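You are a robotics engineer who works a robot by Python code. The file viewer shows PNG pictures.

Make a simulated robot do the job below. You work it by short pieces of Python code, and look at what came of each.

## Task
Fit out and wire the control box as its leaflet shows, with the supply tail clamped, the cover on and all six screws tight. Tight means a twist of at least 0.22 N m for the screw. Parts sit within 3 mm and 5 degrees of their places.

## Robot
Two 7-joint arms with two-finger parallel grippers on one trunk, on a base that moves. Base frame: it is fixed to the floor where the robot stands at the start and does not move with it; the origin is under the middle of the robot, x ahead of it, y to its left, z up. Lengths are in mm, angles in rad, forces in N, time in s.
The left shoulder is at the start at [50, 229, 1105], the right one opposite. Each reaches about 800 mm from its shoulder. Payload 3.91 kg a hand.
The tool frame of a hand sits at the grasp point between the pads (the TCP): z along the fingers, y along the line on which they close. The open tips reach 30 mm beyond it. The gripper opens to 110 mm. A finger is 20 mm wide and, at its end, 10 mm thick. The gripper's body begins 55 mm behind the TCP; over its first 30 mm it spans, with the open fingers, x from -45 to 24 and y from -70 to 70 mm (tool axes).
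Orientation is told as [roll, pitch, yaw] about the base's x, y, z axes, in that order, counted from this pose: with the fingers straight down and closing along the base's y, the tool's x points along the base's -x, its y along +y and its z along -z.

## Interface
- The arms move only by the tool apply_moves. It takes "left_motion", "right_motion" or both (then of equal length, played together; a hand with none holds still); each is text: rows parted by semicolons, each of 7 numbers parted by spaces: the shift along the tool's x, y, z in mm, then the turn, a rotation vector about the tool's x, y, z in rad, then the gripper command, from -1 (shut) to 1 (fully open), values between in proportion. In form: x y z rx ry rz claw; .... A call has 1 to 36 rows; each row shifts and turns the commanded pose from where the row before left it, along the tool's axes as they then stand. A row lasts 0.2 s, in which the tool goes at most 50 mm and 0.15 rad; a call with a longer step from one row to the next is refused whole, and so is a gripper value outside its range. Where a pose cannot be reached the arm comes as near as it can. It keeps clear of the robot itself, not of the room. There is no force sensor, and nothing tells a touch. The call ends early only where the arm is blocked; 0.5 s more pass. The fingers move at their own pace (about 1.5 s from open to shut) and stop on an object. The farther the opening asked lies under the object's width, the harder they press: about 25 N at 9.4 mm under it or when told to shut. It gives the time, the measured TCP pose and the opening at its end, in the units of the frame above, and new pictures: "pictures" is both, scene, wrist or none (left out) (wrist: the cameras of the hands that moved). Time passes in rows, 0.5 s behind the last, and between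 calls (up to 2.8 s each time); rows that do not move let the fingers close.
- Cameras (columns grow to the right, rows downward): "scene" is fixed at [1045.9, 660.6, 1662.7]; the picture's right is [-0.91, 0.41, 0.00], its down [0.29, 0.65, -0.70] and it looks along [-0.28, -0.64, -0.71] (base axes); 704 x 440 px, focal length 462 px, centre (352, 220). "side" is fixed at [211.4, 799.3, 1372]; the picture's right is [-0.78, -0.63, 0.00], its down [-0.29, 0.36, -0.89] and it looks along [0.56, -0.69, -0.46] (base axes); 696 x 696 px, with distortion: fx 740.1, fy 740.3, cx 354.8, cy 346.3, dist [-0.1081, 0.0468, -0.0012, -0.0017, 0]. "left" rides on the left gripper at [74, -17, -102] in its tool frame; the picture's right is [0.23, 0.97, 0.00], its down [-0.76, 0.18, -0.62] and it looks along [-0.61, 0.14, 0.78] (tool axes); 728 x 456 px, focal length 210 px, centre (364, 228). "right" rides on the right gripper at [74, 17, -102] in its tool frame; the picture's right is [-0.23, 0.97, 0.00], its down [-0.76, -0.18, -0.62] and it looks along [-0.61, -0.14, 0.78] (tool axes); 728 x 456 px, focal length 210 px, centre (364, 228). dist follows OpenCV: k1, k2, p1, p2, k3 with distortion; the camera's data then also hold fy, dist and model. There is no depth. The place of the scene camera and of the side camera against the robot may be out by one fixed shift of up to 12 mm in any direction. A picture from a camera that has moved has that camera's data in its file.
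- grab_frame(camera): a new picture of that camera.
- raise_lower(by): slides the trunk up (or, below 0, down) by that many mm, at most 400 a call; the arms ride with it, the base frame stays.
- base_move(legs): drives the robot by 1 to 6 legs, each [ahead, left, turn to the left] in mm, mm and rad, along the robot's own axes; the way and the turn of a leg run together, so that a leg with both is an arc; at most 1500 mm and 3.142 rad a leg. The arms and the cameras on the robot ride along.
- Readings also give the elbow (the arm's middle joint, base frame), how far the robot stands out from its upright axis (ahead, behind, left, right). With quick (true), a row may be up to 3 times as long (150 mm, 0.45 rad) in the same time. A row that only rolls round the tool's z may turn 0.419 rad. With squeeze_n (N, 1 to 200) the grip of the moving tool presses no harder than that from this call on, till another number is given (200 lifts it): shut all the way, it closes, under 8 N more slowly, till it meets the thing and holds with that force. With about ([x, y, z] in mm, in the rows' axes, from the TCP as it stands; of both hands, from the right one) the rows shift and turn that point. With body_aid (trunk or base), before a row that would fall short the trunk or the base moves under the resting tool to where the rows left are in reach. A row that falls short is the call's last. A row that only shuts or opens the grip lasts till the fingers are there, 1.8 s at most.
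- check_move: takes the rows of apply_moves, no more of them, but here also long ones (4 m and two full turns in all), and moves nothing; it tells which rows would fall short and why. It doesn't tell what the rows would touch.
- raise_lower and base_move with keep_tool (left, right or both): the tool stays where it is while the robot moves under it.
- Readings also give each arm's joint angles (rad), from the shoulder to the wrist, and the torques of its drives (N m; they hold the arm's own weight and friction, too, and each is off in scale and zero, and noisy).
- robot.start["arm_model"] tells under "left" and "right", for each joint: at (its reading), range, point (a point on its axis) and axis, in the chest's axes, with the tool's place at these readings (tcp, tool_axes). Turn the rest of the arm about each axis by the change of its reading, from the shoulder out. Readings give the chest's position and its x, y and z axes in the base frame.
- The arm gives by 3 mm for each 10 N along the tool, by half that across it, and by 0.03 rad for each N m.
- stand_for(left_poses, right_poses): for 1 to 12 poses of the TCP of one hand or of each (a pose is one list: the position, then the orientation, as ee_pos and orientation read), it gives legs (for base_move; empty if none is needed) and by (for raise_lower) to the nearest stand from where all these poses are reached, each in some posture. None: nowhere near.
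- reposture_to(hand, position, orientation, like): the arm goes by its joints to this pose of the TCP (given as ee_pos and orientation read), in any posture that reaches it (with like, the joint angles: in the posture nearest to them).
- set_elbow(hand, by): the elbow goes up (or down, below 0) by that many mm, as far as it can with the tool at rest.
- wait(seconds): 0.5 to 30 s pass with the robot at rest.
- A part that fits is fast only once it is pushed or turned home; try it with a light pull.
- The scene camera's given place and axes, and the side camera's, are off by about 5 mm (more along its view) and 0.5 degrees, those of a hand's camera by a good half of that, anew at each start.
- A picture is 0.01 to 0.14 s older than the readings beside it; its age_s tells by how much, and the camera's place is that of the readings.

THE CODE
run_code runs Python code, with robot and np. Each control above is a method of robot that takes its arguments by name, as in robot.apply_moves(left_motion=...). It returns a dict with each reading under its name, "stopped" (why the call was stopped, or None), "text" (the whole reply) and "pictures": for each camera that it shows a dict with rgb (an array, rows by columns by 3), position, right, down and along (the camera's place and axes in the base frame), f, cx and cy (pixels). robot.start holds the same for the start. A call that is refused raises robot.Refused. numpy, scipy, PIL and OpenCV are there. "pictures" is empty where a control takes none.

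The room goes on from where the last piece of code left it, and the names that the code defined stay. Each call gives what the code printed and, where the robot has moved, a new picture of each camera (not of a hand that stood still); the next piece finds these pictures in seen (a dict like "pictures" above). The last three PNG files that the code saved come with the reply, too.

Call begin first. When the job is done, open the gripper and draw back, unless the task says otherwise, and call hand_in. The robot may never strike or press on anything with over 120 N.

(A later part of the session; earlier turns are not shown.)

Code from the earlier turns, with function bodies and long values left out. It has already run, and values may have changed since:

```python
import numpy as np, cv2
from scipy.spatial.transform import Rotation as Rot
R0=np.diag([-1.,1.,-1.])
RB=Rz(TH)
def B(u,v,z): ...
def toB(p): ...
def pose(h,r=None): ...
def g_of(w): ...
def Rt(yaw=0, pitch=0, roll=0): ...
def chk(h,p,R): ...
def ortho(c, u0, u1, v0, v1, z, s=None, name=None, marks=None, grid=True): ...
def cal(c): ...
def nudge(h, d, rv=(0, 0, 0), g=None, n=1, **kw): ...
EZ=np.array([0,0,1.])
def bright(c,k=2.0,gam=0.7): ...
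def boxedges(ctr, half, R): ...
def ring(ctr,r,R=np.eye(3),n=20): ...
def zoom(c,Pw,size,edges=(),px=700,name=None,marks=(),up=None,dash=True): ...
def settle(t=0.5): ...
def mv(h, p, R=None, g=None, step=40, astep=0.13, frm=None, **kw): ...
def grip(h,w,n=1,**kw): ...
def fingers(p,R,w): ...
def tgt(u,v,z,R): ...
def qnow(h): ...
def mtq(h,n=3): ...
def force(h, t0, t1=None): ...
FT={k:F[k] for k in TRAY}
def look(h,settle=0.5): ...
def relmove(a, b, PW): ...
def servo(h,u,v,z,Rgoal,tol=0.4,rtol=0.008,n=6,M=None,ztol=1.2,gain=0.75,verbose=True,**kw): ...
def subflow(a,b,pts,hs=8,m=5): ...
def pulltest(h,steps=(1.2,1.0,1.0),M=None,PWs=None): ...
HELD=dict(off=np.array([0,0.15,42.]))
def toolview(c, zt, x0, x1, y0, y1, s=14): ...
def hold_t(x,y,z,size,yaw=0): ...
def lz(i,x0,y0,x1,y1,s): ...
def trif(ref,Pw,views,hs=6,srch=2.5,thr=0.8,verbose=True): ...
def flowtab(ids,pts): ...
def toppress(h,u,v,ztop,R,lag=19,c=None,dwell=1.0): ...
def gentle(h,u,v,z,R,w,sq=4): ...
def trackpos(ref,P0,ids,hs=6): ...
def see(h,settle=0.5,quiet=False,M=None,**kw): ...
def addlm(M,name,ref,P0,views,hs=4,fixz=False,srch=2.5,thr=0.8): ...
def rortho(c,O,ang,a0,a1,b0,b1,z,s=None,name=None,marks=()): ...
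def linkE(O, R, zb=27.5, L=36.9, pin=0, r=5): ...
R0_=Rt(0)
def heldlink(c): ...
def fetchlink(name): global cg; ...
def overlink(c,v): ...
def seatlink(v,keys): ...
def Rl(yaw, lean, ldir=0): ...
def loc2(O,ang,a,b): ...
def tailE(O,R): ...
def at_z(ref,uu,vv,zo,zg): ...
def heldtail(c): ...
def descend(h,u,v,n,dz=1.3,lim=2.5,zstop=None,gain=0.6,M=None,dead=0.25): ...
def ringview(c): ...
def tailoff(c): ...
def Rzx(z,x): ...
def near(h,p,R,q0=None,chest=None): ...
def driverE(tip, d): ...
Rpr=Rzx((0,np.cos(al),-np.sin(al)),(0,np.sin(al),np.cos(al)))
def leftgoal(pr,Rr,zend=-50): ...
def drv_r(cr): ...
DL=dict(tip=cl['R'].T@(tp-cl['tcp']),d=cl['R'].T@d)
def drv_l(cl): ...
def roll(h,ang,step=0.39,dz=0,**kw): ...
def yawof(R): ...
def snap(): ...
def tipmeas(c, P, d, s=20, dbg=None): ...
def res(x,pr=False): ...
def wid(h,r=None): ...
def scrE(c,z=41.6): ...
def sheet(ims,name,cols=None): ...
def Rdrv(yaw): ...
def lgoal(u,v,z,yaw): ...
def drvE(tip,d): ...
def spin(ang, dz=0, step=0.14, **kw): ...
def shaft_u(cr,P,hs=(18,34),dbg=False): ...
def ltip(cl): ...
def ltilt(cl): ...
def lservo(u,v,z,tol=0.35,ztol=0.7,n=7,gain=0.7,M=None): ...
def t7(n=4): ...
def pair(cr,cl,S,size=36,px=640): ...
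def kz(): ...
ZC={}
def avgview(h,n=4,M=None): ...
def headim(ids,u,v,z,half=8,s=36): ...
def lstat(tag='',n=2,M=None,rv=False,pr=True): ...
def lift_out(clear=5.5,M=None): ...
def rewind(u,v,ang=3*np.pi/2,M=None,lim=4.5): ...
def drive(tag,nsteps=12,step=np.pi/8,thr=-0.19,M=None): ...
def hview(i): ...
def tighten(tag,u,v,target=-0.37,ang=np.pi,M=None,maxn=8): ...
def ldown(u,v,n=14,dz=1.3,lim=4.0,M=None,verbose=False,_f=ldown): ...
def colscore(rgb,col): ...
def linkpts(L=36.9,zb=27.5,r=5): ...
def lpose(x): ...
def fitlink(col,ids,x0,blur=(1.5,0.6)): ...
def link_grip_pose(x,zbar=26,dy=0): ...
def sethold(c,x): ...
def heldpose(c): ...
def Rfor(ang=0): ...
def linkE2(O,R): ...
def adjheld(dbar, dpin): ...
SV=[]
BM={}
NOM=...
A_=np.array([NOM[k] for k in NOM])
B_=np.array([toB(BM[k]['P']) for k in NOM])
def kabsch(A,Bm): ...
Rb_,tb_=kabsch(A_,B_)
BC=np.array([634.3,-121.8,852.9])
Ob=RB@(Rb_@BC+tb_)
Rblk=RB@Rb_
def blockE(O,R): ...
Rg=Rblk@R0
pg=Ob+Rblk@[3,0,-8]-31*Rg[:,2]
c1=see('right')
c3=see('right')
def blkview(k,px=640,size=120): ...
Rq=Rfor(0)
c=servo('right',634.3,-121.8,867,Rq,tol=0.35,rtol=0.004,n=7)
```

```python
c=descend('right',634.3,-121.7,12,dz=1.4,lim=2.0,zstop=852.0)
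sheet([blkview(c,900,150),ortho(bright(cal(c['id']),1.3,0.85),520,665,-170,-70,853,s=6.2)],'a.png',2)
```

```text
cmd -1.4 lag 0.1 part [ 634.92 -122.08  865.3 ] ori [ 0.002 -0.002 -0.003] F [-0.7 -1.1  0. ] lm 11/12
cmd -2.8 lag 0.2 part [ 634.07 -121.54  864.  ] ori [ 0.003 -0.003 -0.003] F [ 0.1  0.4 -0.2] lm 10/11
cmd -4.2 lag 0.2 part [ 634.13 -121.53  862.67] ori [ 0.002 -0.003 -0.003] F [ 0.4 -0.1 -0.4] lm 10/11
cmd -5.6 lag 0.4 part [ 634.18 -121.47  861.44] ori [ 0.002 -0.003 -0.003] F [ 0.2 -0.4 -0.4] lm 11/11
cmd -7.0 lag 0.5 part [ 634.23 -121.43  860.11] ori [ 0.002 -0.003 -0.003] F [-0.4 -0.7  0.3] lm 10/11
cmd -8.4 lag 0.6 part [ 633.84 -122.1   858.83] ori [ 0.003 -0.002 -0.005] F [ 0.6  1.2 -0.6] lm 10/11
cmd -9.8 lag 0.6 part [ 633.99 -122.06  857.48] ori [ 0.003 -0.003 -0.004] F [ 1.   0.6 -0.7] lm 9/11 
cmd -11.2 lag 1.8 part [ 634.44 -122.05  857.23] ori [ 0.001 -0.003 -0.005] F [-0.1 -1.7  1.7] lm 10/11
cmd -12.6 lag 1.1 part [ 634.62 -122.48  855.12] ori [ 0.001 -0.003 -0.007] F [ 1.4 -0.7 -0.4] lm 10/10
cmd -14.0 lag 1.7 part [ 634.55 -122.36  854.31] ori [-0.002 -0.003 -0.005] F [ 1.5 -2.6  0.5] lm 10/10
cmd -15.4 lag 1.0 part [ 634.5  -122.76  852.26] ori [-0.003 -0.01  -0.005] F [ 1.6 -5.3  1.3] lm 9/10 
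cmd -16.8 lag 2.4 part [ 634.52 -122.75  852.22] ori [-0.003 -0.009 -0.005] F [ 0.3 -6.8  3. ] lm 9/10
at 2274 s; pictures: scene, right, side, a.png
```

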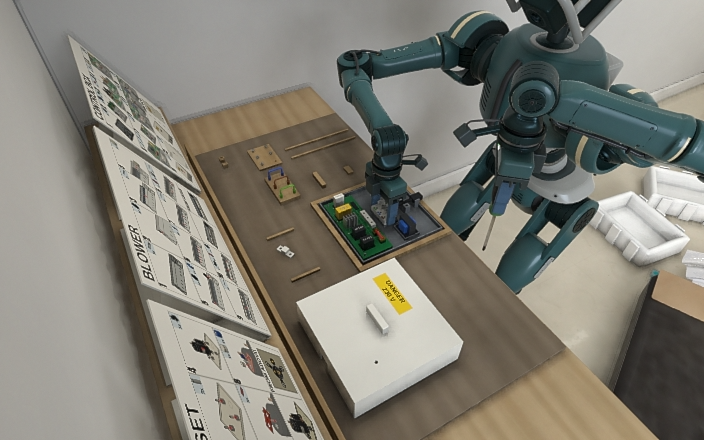

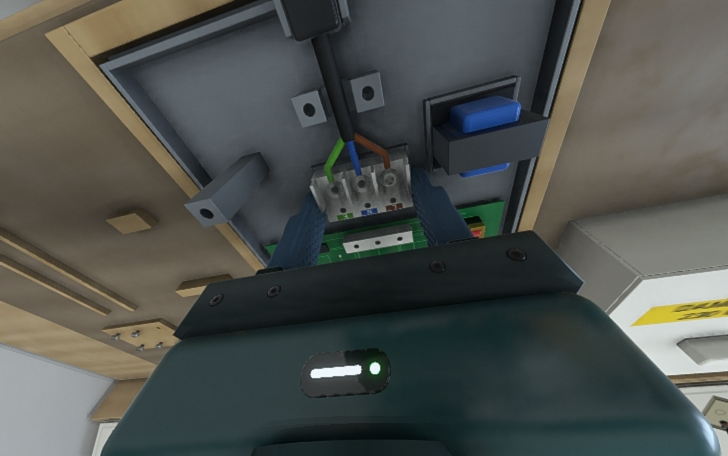

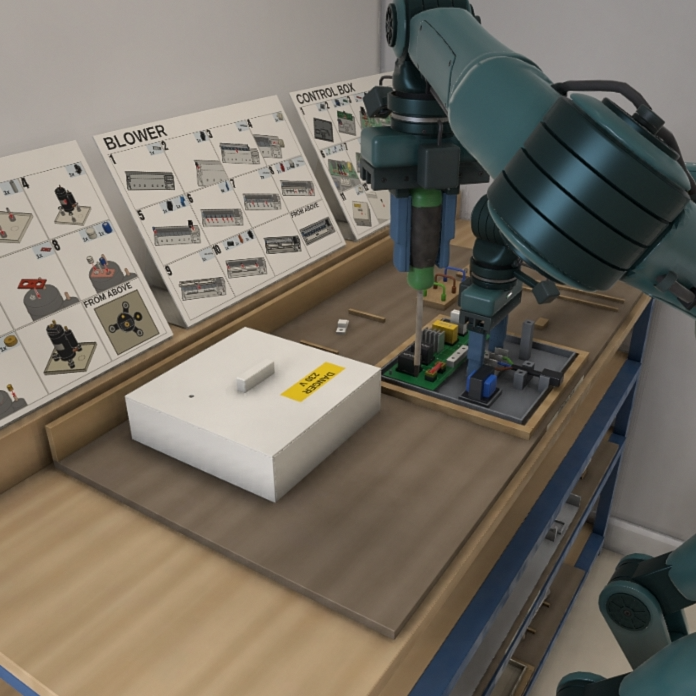

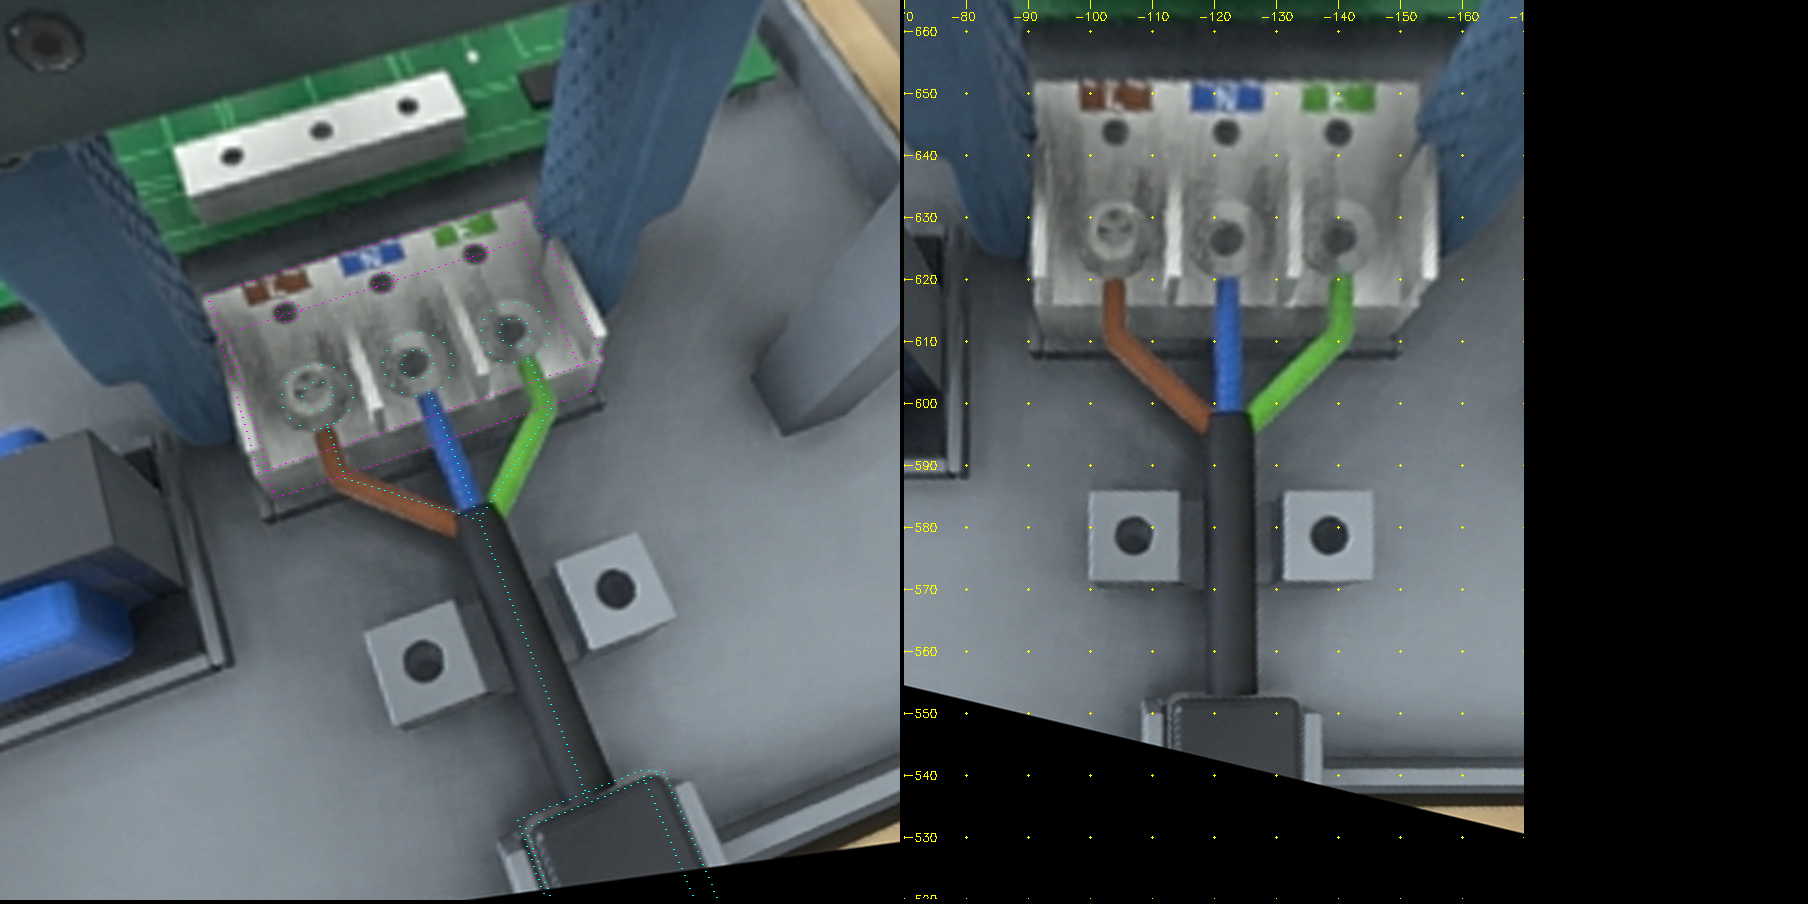

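```python
nudge('right',(0,-1.5,1.5)); grip('right',69); settle(0.5)
nudge('right',(0,0,32),n=4)
HELD.clear(); hold_t(0,0,0,(1,1,1))
c=see('right'); idA=c['id']
def toppress2(h,u,v,ztop,R,w,lag=14,dwell=1.0):
    grip(h,w); c=see(h,quiet=True)
    mv(h,B(u,v,ztop+37),R,frm=c); c=see(h,quiet=True); mv(h,B(u,v,ztop+35),R,frm=c); c=see(h,quiet=True)
    t0=mtq(h,2); dz=toB(c['tcp'])[2]-31.4-ztop+lag
    nudge(h,(0,0,-dz),n=8); settle(dwell); c2=see(h,quiet=True)
    print('  pressed: tip at',np.round(toB(c2['tcp'])-[0,0,31.4],2),'F',np.round(force(h,t0)[:3],1))
    nudge(h,(0,0,dz+4),n=4)
toppress2('right',629,-121.8,862.4,R0_,8,lag=16)
toppress('right',648,-121.8,852.9,R0_,lag=16)
nudge('right',(0,0,30),n=3,g=g_of(60))
c=see('right')
for k in ('k1','k2','k3','tm_l','tm_r'):
    print(k,np.round(toB(FT[k]['P']),2),trackpos(FT[k]['ref'],toB(FT[k]['P']),[idA,c['id']],hs=4))
sheet([ortho(bright(cal(i),1.3,0.85),520,700,-170,-70,853,s=5.2) for i in (idA,c['id'])],'a.png',2)
```

```text
view 1255 tcp [ 636.59 -120.73  907.19] ori [ 0.0017 -0.0012 -0.004 ] w 69.0 lm 14/14 med 0.18 dev [-0.13  0.04 -0.12]
  pressed: tip at [ 629.29 -121.77  862.14] F [-3.1 -6.2 31.7]
!! stopped in row 7 (right hand): the arm was blocked; the commanded pose is now the measured one ['stopped in row 7 (right hand): the arm was blocked; the commanded pose is now the measured one']
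  pressed: tip-31.8 at [ 647.62 -121.14  852.12] F [ 9.2  4.9 -7.6]
view 1264 tcp [ 647.28 -122.02  936.01] ori [0.0004 0.0116 0.0016] w 59.2 lm 16/18 med 0.20 dev [-0.28  0.35  0.27]
k1 [ 643.88 -103.7   852.86] [(1255, [643.86, -103.77], 69.0, 907), (1264, [643.89, -103.8], 59.2, 936)]
k2 [ 643.89 -121.76  852.87] [(1255, [643.87, -121.83], 69.0, 907), (1264, [643.92, -121.83], 59.2, 936)]
k3 [ 643.88 -139.8   852.98] [(1255, [643.85, -139.77], 69.0, 907), (1264, [643.84, -139.83], 59.2, 936)]
tm_l [616.28 -92.85 861.89] [(1264, [616.41, -92.77], 59.2, 936)]
tm_r [ 616.33 -151.05  862.19] [(1255, [616.15, -151.26], 69.0, 907), (1264, [616.11, -151.21], 59.2, 936)]
at 2296 s; pictures: scene, right, side, a.png
```

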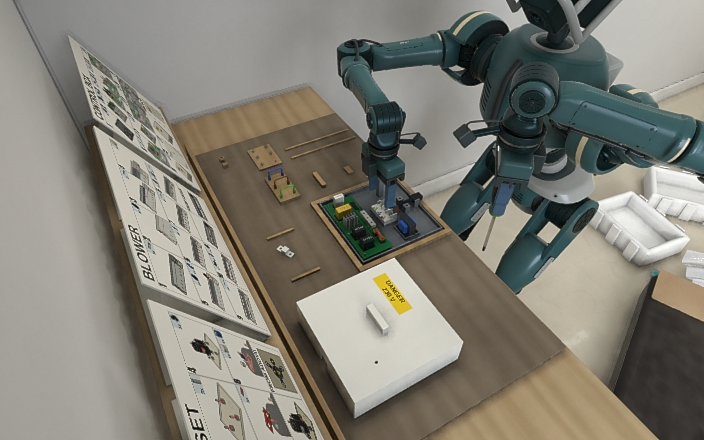

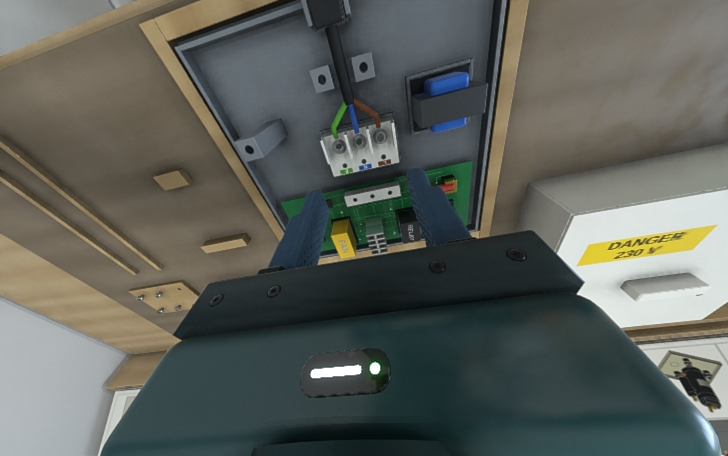

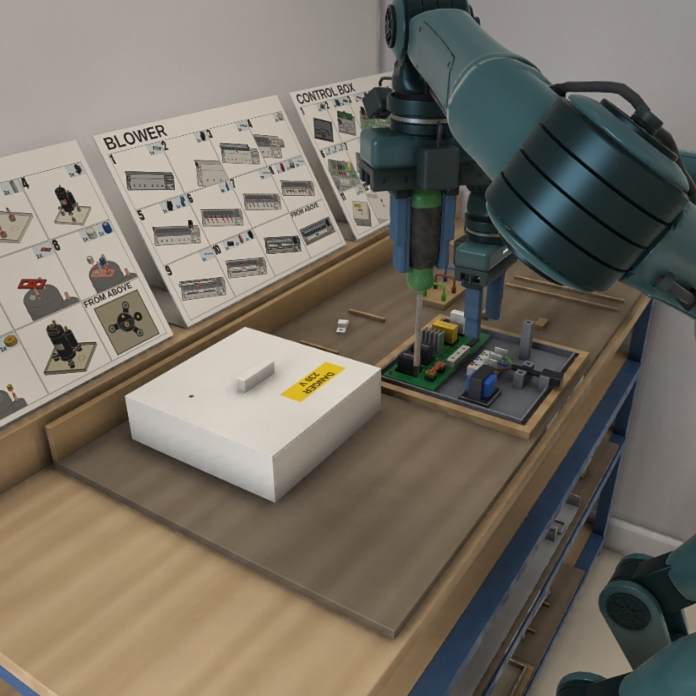

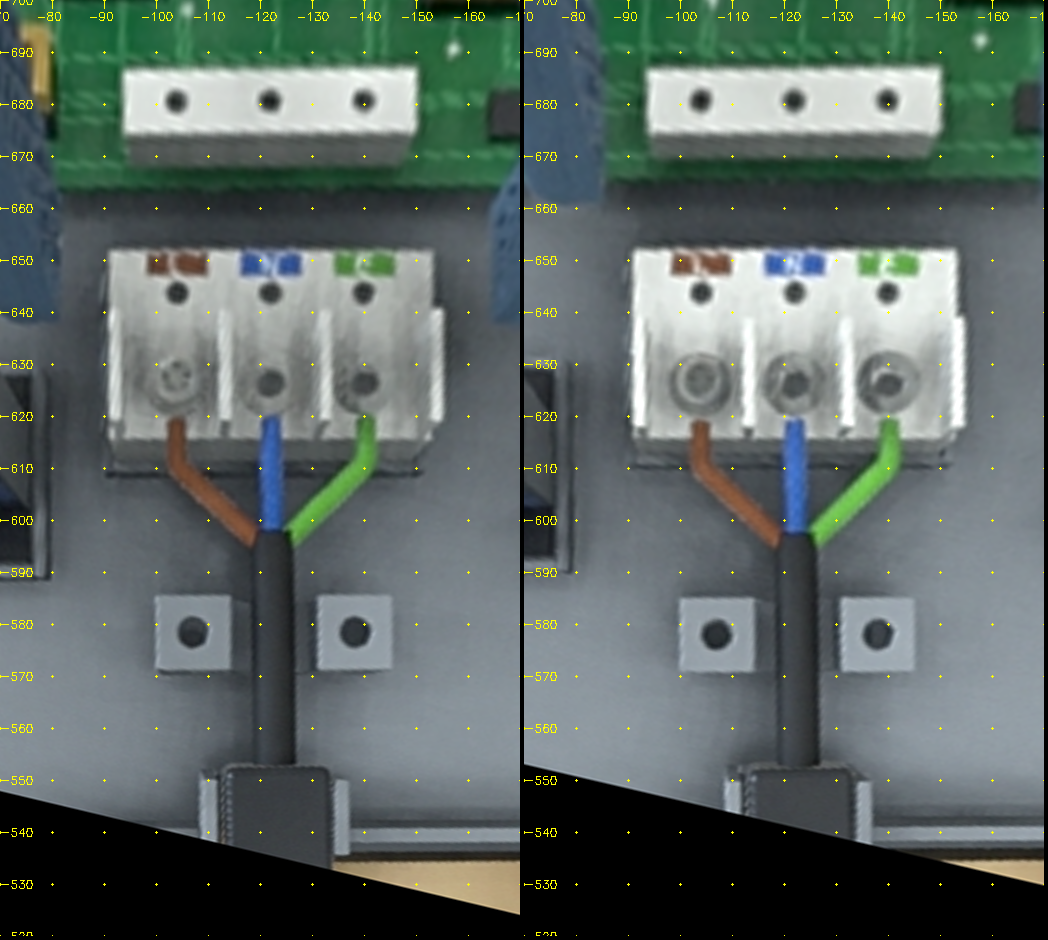

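```python
for k in ('tm_l','tm_r'): FT[k]['dead']=False
def right_watch(u=626,v=-175,z=935):
    mv('right',B(626,-160,985),Rt(-0.8),g=g_of(70))
    mv('right',B(626,-230,990),Rt(-np.pi/2))
    mv('right',B(u,v-25,z+35),Rpr)
    mv('right',B(u,v,z),Rpr,step=20)
    return see('right')
T0=-0.065
def unload(M=None):
    for i in range(10):
        net=t7(3)[0][6]-T0
        if abs(net)<0.055: break
        spin(np.sign(net)*(0.03 if abs(net)<0.3 else 0.05))
    return net,i
def lift_out(clear=6.5,M=None,back=0):
    if back: spin(back)
    net,i=unload(M)
    r=lstat('pre',n=1,M=M,pr=False)
    nudge('left',(0,0,max(r['lag']-0.5,0)),n=3); ZC['cmd']+=max(r['lag']-0.5,0)
    net2,j=unload(M)
    nudge('left',(0,0,3),n=3); r1=lstat('up',n=1,M=M,pr=False)
    if r1['t'][2]<r['t'][2]+0.9:
        print('!! tip did not rise',r['t'],r1['t']); raise RuntimeError('stuck')
    nudge('left',(0,0,clear-2.5),n=2)
    if i or j: print('  unloaded in',i,j,'steps, net %.2f %.2f'%(net,net2))
    return r
def blockcheck():
    c=see('right',quiet=True)
    o=[trackpos(FT[k]['ref'],toB(FT[k]['P']),[c['id']],hs=4) for k in ('tm_l','tm_r')]
    return c,o
cr=right_watch(); REFW=cr['id']
mv('left',*lgoal(620,0,960,0.8),step=30)
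mv('left',*lgoal(625.8,-104,900,-0.79),step=25)
cl=lservo(625.8,-104.0,870,tol=0.6,ztol=1.5)
cl=lservo(625.8,-104.0,860.5,tol=0.45)
cl=ldown(625.8,-104.0,lim=6.5)
r=lstat('u1',rv=True)
sheet(pair(cal(r['rid']) if False else see('right',quiet=True),cl,B(625.8,-103.75,858)),'a.png',2)
```

```text
view 1265 tcp [ 624.7  -173.92  935.09] ori [ 0.0091  1.0763 -1.5641] w 70.5 lm 8/9 med 0.14 dev [-0.26  0.83 -0.35]
lservo it 1 err [ 0.13 -0.27 -0.18] tilt [ 0.0012 -0.0037] lm 16/16 med 0.14 dev [-0.82  0.23  0.81]
lservo it 2 err [ 0.04 -0.07 -0.3 ] tilt [ 0.0006 -0.0041] lm 15/15 med 0.15 dev [-0.96  0.03 -0.17]
down [859.3, 858.1, 857.9, 855.6, 855.5, 855.4, 855.3, 855.4, 855.2, 855.1] at [ 625.24 -104.28  855.14] lag 7.5 F [-0.1 -1.3 15.5]
u1 yaw -0.78 q7 -2.52 vis [ 625.23 -104.28  855.15] lag 7.5 t7 -0.060 w 29.1
at 2328 s; pictures: scene, right, left, side, a.png
```

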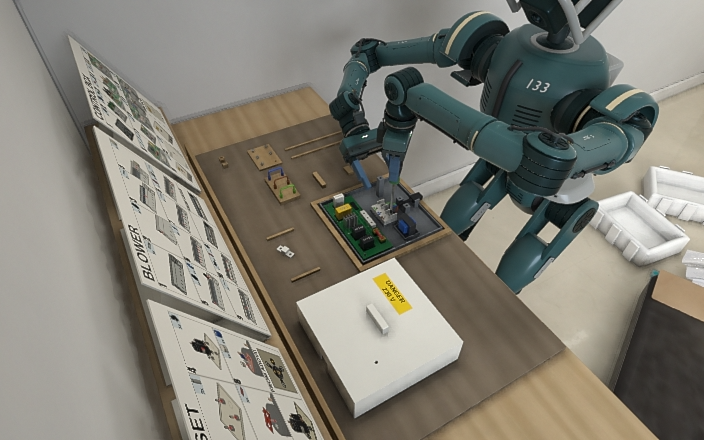

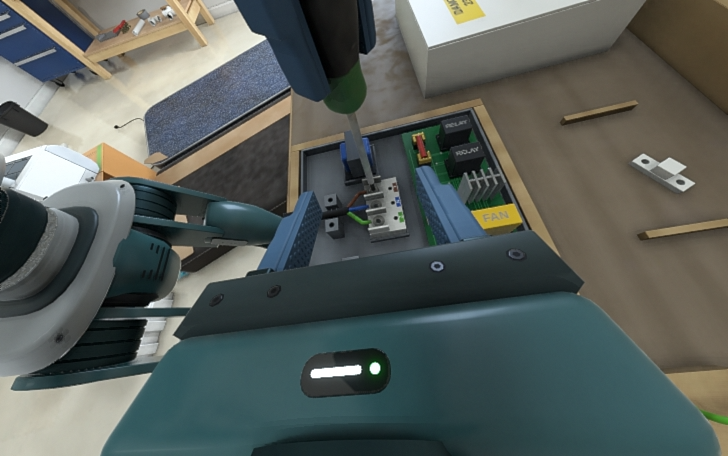

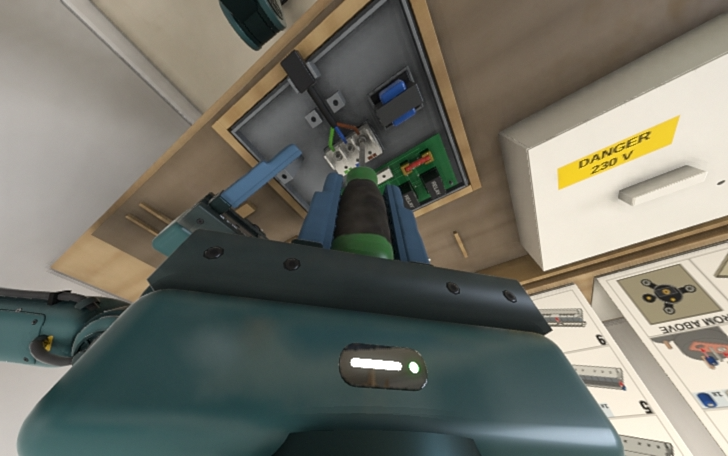

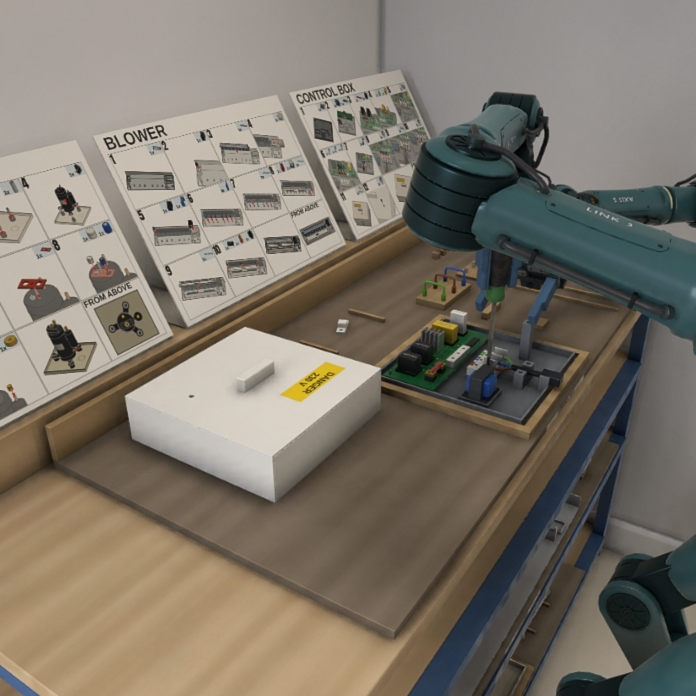

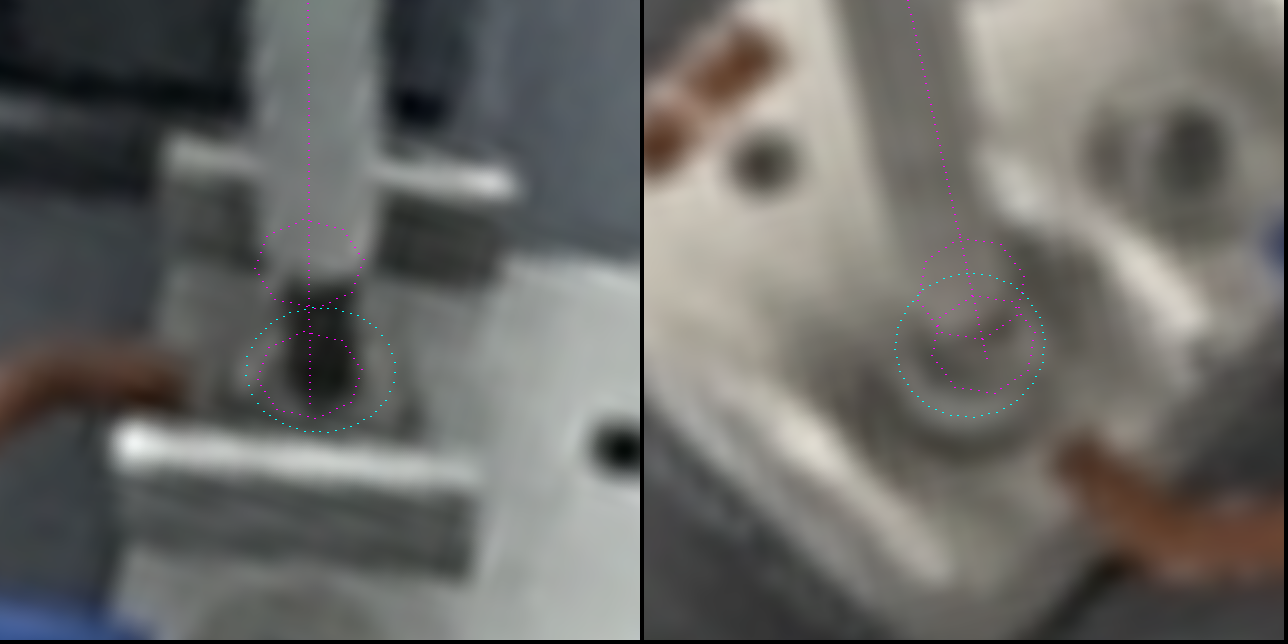

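```python
RR=[]
for k in range(8):
    spin(-np.pi/16); r=lstat('u1',n=3); RR.append(r)
    if r['t7']>0.45: break
if r['t7']<=0.45:
    for k in range(8):
        spin(-np.pi/8); r=lstat('u1',n=3); RR.append(r)
        if r['t7']>0.45: break
```

```text
u1 yaw -0.59 q7 -2.33 vis [ 625.39 -104.46  855.  ] lag 7.4 t7 -0.043 w 29.1
u1 yaw -0.40 q7 -2.15 vis [ 625.42 -104.61  855.18] lag 7.6 t7 -0.083 w 29.1
u1 yaw -0.20 q7 -1.95 vis [ 625.51 -104.61  854.14] lag 6.5 t7 -0.040 w 29.1
u1 yaw -0.00 q7 -1.76 vis [ 625.68 -104.69  854.05] lag 6.4 t7 0.103 w 29.1
u1 yaw 0.19 q7 -1.57 vis [ 625.86 -104.62  853.95] lag 6.3 t7 0.130 w 29.1
u1 yaw 0.39 q7 -1.37 vis [ 625.97 -104.55  854.04] lag 6.4 t7 0.133 w 29.1
u1 yaw 0.58 q7 -1.18 vis [ 626.14 -104.47  853.85] lag 6.2 t7 0.073 w 29.1
u1 yaw 0.78 q7 -0.99 vis [ 626.23 -104.39  854.1 ] lag 6.5 t7 0.110 w 29.1
u1 yaw 1.17 q7 -0.61 vis [ 626.43 -104.18  853.96] lag 6.3 t7 0.087 w 29.1
u1 yaw 1.57 q7 -0.23 vis [ 626.55 -103.9   853.95] lag 6.3 t7 0.090 w 29.1
u1 yaw 1.96 q7 0.15 vis [ 626.52 -103.72  853.99] lag 6.4 t7 0.073 w 29.1
u1 yaw 2.35 q7 0.52 vis [ 626.45 -103.5   854.08] lag 6.5 t7 -0.013 w 29.1
u1 yaw 2.74 q7 0.88 vis [ 626.35 -103.31  854.12] lag 6.5 t7 0.033 w 29.1
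u1 yaw 3.13 q7 1.25 vis [ 626.21 -103.05  854.18] lag 6.6 t7 0.027 w 29.1
u1 yaw 3.53 q7 1.60 vis [ 625.95 -103.03  854.18] lag 6.6 t7 0.027 w 29.1
u1 yaw 3.92 q7 1.96 vis [ 625.71 -103.14  854.06] lag 6.4 t7 -0.007 w 29.1
at 2367 s; pictures: scene, left, side
```

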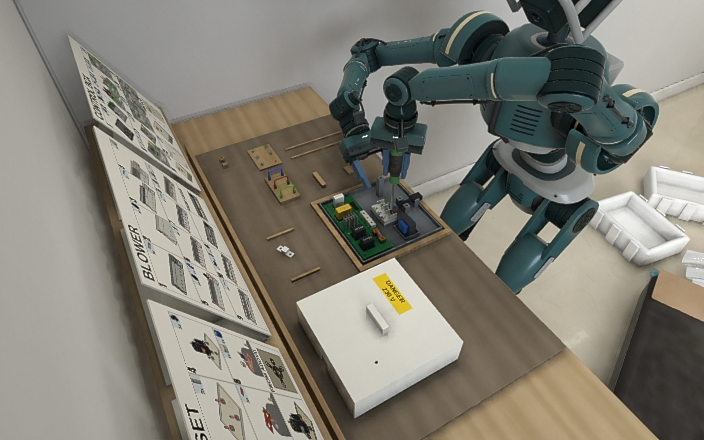

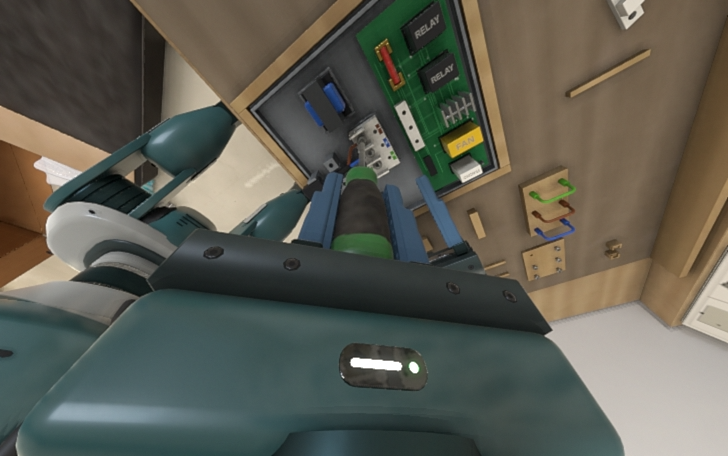

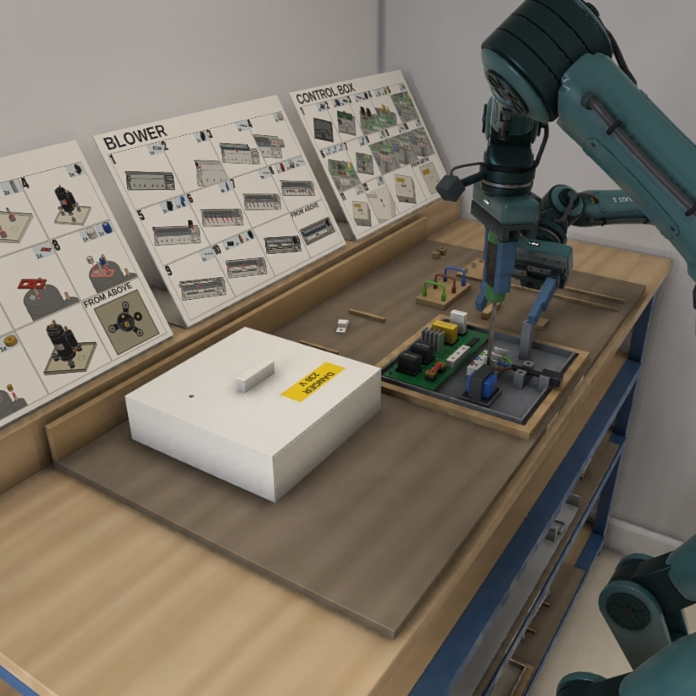

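```python
DLV=np.array([-0.4,0.05,156.0]); DL['tip']=np.array([-0.4,-0.6,156.0])
AXD=DL['tip']+np.array([0,0,190.]); AXD/=np.linalg.norm(AXD)
def blockshift(ref=None,pts=((616.3,-151,862),(650,-140,853),(650,-122,853))):
    c=see('right',quiet=True); o=[]
    for p in pts:
        t=trackpos(ref or REFW,p,[c['id']],hs=5)
        o.append(np.round(np.array(t[0][1])-p[:2],1).tolist() if t else None)
    return o
def rewind(u,v,ang=3*np.pi/2,M=None,lim=4.5,back=0,chk_=True):
    r=lift_out(6.5,M,back)
    if chk_:
        o=blockshift(); 
        if all(x is None for x in o) or any(x is not None and max(map(abs,x))>0.7 for x in o): print('!! block moved',o); raise RuntimeError('block')
    spin(-ang)
    lservo(u,v,r['t'][2]+5.0,tol=0.55,ztol=1.0,n=5,gain=0.6,M=M)
    return ldown(u,v,lim=lim,M=M)
def undo(tag):
    out=[]
    for k in range(6):
        spin(-np.pi/4,dz=-0.1); ZC['cmd']+=0.1
        out.append(lstat(tag,n=1,pr=False))
    print(tag,'z',[round(r['t'][2],2) for r in out],'t7',[round(r['t7'],2) for r in out],'uv',np.round(np.mean([r['t'] for r in out],0)[:2],2))
for s in range(3):
    rewind(625.8,-103.9,ang=-3*np.pi/2,lim=3.2,back=0.05); undo('u1')
```

```text
lservo it 2 err [ 0.18 -0.29  0.11] tilt [ 0.0002 -0.0077] lm 17/17 med 0.17 dev [-0.37 -0.08  0.34]
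down [857.7, 857.5, 856.1, 854.4, 854.4, 854.4, 854.3] at [ 625.97 -103.81  854.31] lag 4.4 F [ 1.9 -2.9  8.3]
u1 z [854.17, 854.33, 854.34, 854.6, 854.76, 854.55] t7 [-0.11, -0.09, -0.1, -0.03, -0.05, -0.08] uv [ 625.92 -104.05]
lservo it 1 err [-0.38 -0.35 -0.76] tilt [ 0.0011 -0.003 ] lm 14/14 med 0.10 dev [-0.38  0.53  0.1 ]
down [859.0, 857.0, 856.5, 855.4, 854.9, 854.9, 854.9] at [ 625.91 -103.69  854.91] lag 3.7 F [ 0.  -0.3  8.6]
u1 z [854.74, 854.78, 854.91, 854.99, 855.2, 855.05] t7 [-0.12, -0.03, -0.09, -0.03, -0.04, -0.12] uv [ 625.84 -104.08]
lservo it 1 err [ 0.11 -0.07 -0.76] tilt [ 0.0036 -0.0056] lm 14/16 med 0.11 dev [-0.58 -0.26  0.79]
down [859.0, 857.7, 857.3, 855.8, 855.5, 855.4, 855.3] at [ 625.99 -103.81  855.35] lag 3.7 F [-0.8  1.5  8.8]
u1 z [855.5, 855.48, 855.47, 855.66, 855.82, 855.65] t7 [-0.06, -0.06, -0.03, -0.05, -0.06, 0.0] uv [ 625.9  -104.06]
at 2476 s; pictures: scene, left, side
```

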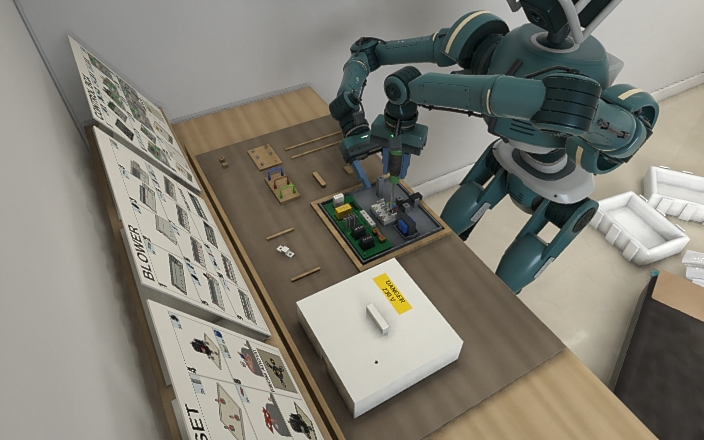

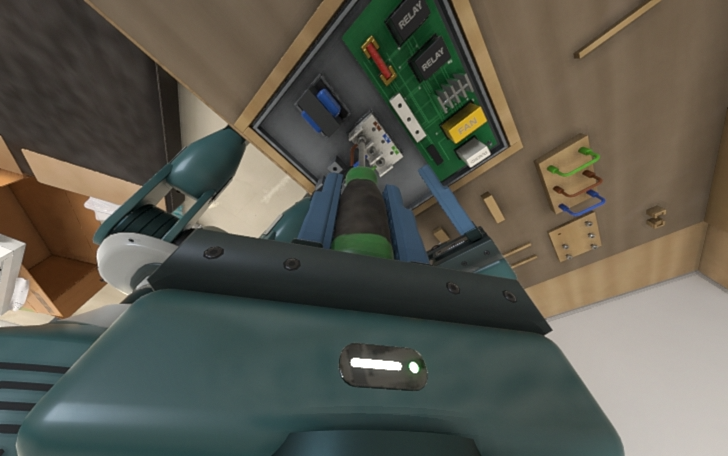

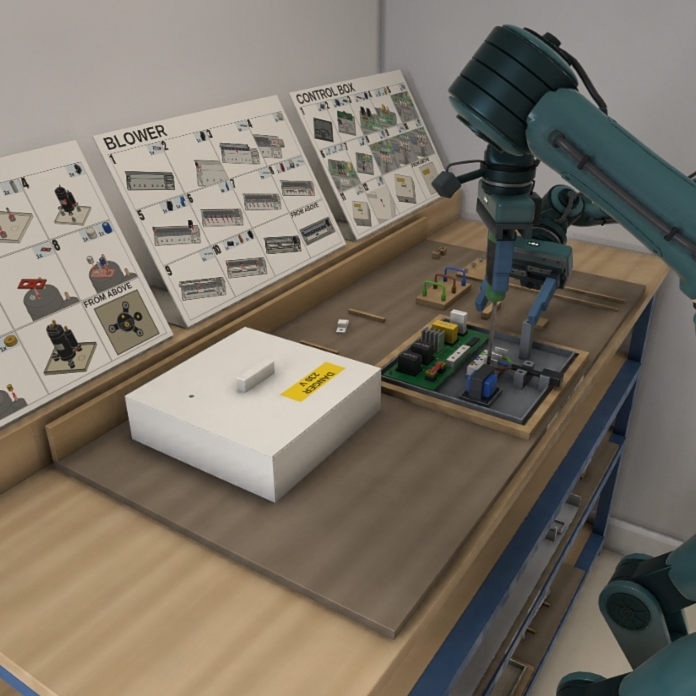

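```python
spin(-0.15)
for s in range(4):
    rewind(625.85,-104.0,ang=-3*np.pi/2,lim=3.0,back=0.05); spin(-0.05); undo('u1')
```

```text
lservo it 1 err [-0.   -0.35 -0.26] tilt [ 0.0026 -0.0076] lm 14/15 med 0.14 dev [-0.92  0.98  0.03]
down [859.9, 858.8, 857.4, 856.4, 856.2, 856.2, 856.1] at [ 625.88 -103.82  856.08] lag 3.9 F [ 0.2  0.8 10. ]
u1 z [856.07, 856.1, 856.09, 856.25, 856.4, 856.36] t7 [-0.06, 0.02, -0.07, -0.01, -0.07, -0.1] uv [ 625.89 -104.07]
!! tip did not rise [ 626.1470444 -104.0123751  856.3667208] [ 626.12639457 -104.09617096  857.20051205]
Traceback (most recent call last):
  File "code250", line 3, in <module>
    rewind(625.85,-104.0,ang=-3*np.pi/2,lim=3.0,back=0.05); spin(-0.05); undo('u1')
    ~~~~~~^^^^^^^^^^^^^^^^^^^^^^^^^^^^^^^^^^^^^^^^^^^^^^^^
  File "code249", line 10, in rewind
    r=lift_out(6.5,M,back)
  File "code247", line 23, in lift_out
    print('!! tip did not rise',r['t'],r1['t']); raise RuntimeError('stuck')
                                                 ^^^^^^^^^^^^^^^^^^^^^^^^^^^
RuntimeError: stuck
at 2518 s; pictures: scene, left, side
```

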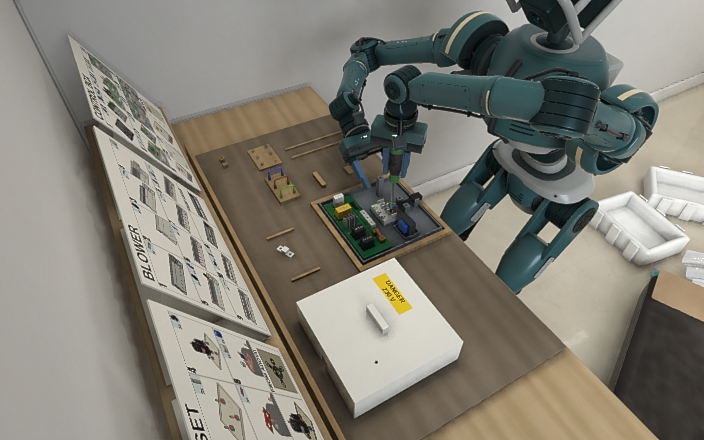

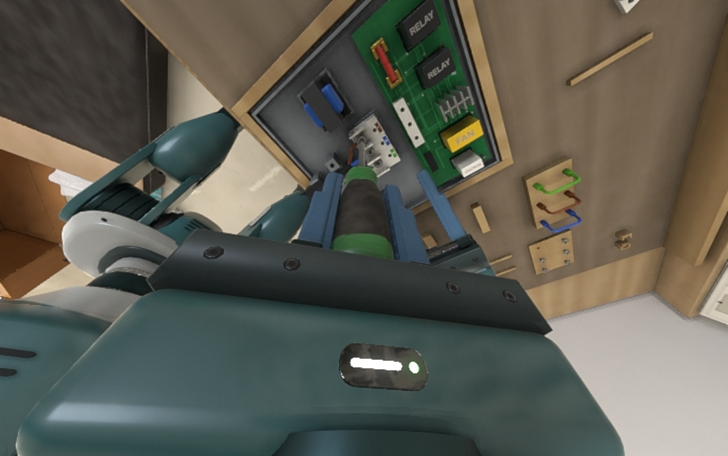

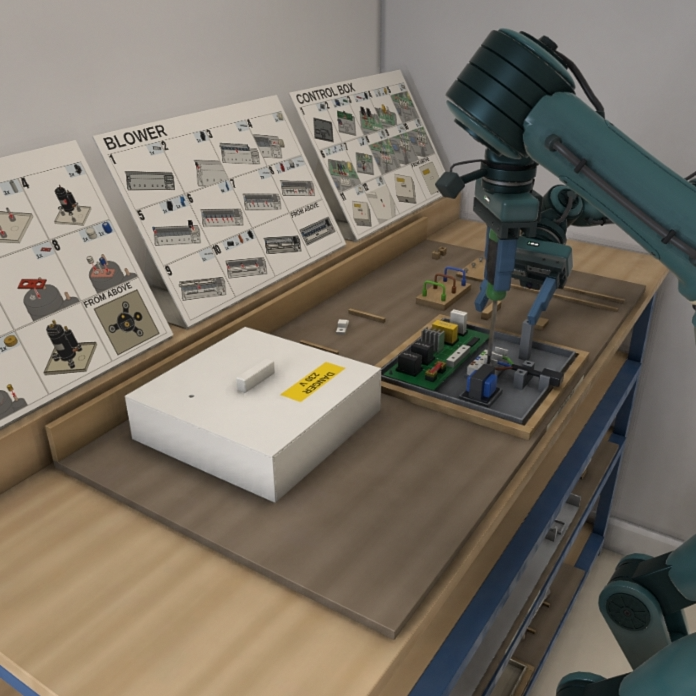

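```python
print(blockshift(),t7(3)[0][6])
def blockok(fn=None):
    o=(fn or blockshift)()
    if all(x is None for x in o) or any(x is not None and max(map(abs,x))>0.6 for x in o): print('!! moved',o); raise RuntimeError('block')
WATCH={'fn':blockshift}
def lift_out(clear=6.5,M=None,back=0):
    if back: spin(back)
    net,i=unload(M)
    r=lstat('pre',n=1,M=M,pr=False)
    up=max(r['lag']-0.5,0); nudge('left',(0,0,up),n=3); ZC['cmd']+=up
    net2,j=unload(M)
    for k in range(3):
        nudge('left',(0,0,2.2),n=2); r1=lstat('up',n=1,M=M,pr=False); blockok(WATCH['fn'])
        if r1['t'][2]>r['t'][2]+2.0: break
    else:
        print('!! tip did not rise',r['t'],r1['t']); raise RuntimeError('stuck')
    nudge('left',(0,0,r['t'][2]+clear-r1['t'][2]),n=2)
    if i or j: print('  unloaded in',i,j,'steps, net %.2f %.2f'%(net,net2))
    return r
def rewind(u,v,ang=3*np.pi/2,M=None,lim=4.5,back=0):
    r=lift_out(6.0,M,back); blockok(WATCH['fn'])
    spin(-ang)
    lservo(u,v,r['t'][2]+5.0,tol=0.55,ztol=1.0,n=5,gain=0.6,M=M)
    return ldown(u,v,lim=lim,M=M)
blockok()
nudge('left',(0,0,2.5),n=2); blockok(); nudge('left',(0,0,3),n=2); blockok()
spin(3*np.pi/2); lservo(625.85,-104.0,861.5,tol=0.55,ztol=1.0,n=5,gain=0.6); ldown(625.85,-104.0,lim=3.0); spin(-0.05); undo('u1')
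for s in range(2):
    rewind(625.85,-104.0,ang=-3*np.pi/2,lim=3.0,back=0.05); spin(-0.05); undo('u1')
```

```text
[[0.1, -0.2], [0.1, -0.0], [0.1, -0.1]] -0.08333333333333333
lservo it 3 err [-0.15 -0.48 -0.81] tilt [ 0.007 -0.003] lm 16/16 med 0.11 dev [-0.41  1.42  0.68]
down [862.0, 860.5, 859.3, 858.1, 856.6, 856.6, 856.7] at [ 625.94 -103.93  856.65] lag 3.4 F [0.6 0.6 7.5]
u1 z [856.48, 856.72, 856.79, 856.94, 857.01, 857.04] t7 [-0.14, 0.02, -0.06, -0.05, -0.03, -0.04] uv [ 625.89 -104.04]
lservo it 1 err [-0.18  0.12 -0.47] tilt [ 0.001  -0.0031] lm 14/14 med 0.14 dev [-1.1   1.13  0.72]
down [860.5, 860.2, 859.7, 858.2, 857.2, 857.1, 857.2] at [ 625.95 -103.95  857.16] lag 3.8 F [ 1.1 -1.8  7.2]
u1 z [857.22, 857.18, 857.05, 857.28, 857.16, 857.08] t7 [-0.05, -0.05, -0.07, -0.05, -0.06, -0.04] uv [ 626.08 -104.21]
lservo it 0 err [ 0.53 -0.11 -0.88] tilt [0.002 0.001] lm 15/16 med 0.14 dev [-0.17  0.54  0.22]
down [861.7, 860.4, 859.0, 857.7, 857.3, 857.3, 857.2] at [ 625.89 -104.38  857.25] lag 3.2 F [-1.1  1.8  8.2]
u1 z [857.16, 857.25, 857.18, 857.29, 857.27, 857.09] t7 [-0.08, -0.04, 0.01, -0.06, 0.02, -0.12] uv [ 625.92 -104.25]
at 2630 s; pictures: scene, side
```

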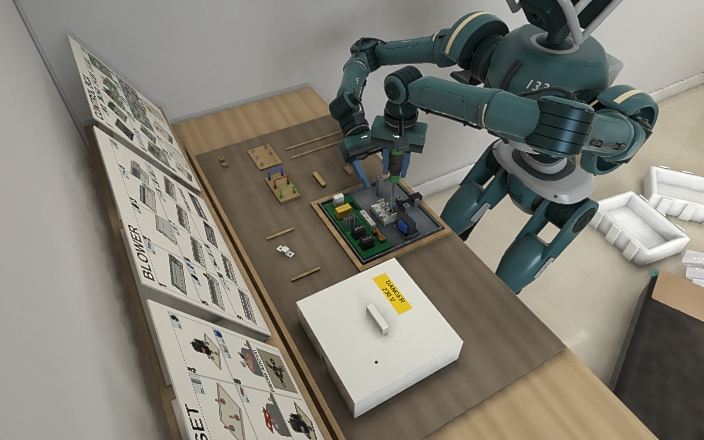

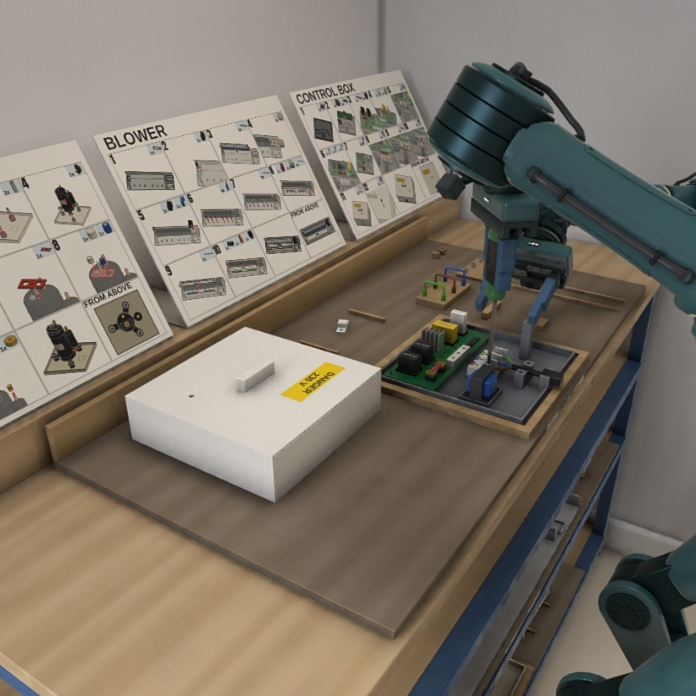

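```python
lift_out(8); blockok()
nudge('left',(0,0,70),n=3)
def left_park():
    p,R=pose('left'); t=toB(p)
    mv('left',B(600,170,1131),R,step=35)
left_park()
def right_unwatch():
    mv('right',B(626,-200,985),Rpr)
    mv('right',B(626,-200,985),Rt(-np.pi/2))
right_unwatch()
HELD.clear(); hold_t(0,0,0,(1,1,1))
Rtl=Rt(-np.pi)
print(chk('right',B(526,-121.8,930),Rtl)['text']); near('right',B(526,-121.8,881),Rtl,q0=qnow('right')+[0,0,0,0,0,0,1.5]); near('right',B(526,-121.8,881),R0_,q0=qnow('right')-[0,0,0,0,0,0,1.5])
mv('right',B(526,-121.8,940),Rtl,g=g_of(30))
c=see('right')
Ot=B(625.8,-121.8,852.9)
sheet([zoom(bright(cal(c['id']),1.3,0.85),B(575,-121.8,855),150,[tailE(Ot,RB),fingers(B(526,-121.8,881),Rtl,30)],900,up=EZ)],'a.png',2)
```

```text
every row is in reach
  q [ 1.52  0.41 -1.64  2.13 -1.66  1.52  1.73] margin 0.39 elbow [ 553. -421. 1087.] wrist [ 526. -122. 1071.]
  q [ 1.51  0.41 -1.64  2.13 -1.66  1.52 -1.41] margin 0.38 elbow [ 553. -421. 1087.] wrist [ 526. -122. 1071.]
view 1451 tcp [ 525.92 -119.77  938.1 ] ori [ 0.0012  0.0012 -3.1393] w 30.7 lm 8/10 med 0.21 dev [-0.52  2.52 -0.16]
at 2650 s; pictures: scene, right, left, side, a.png
```

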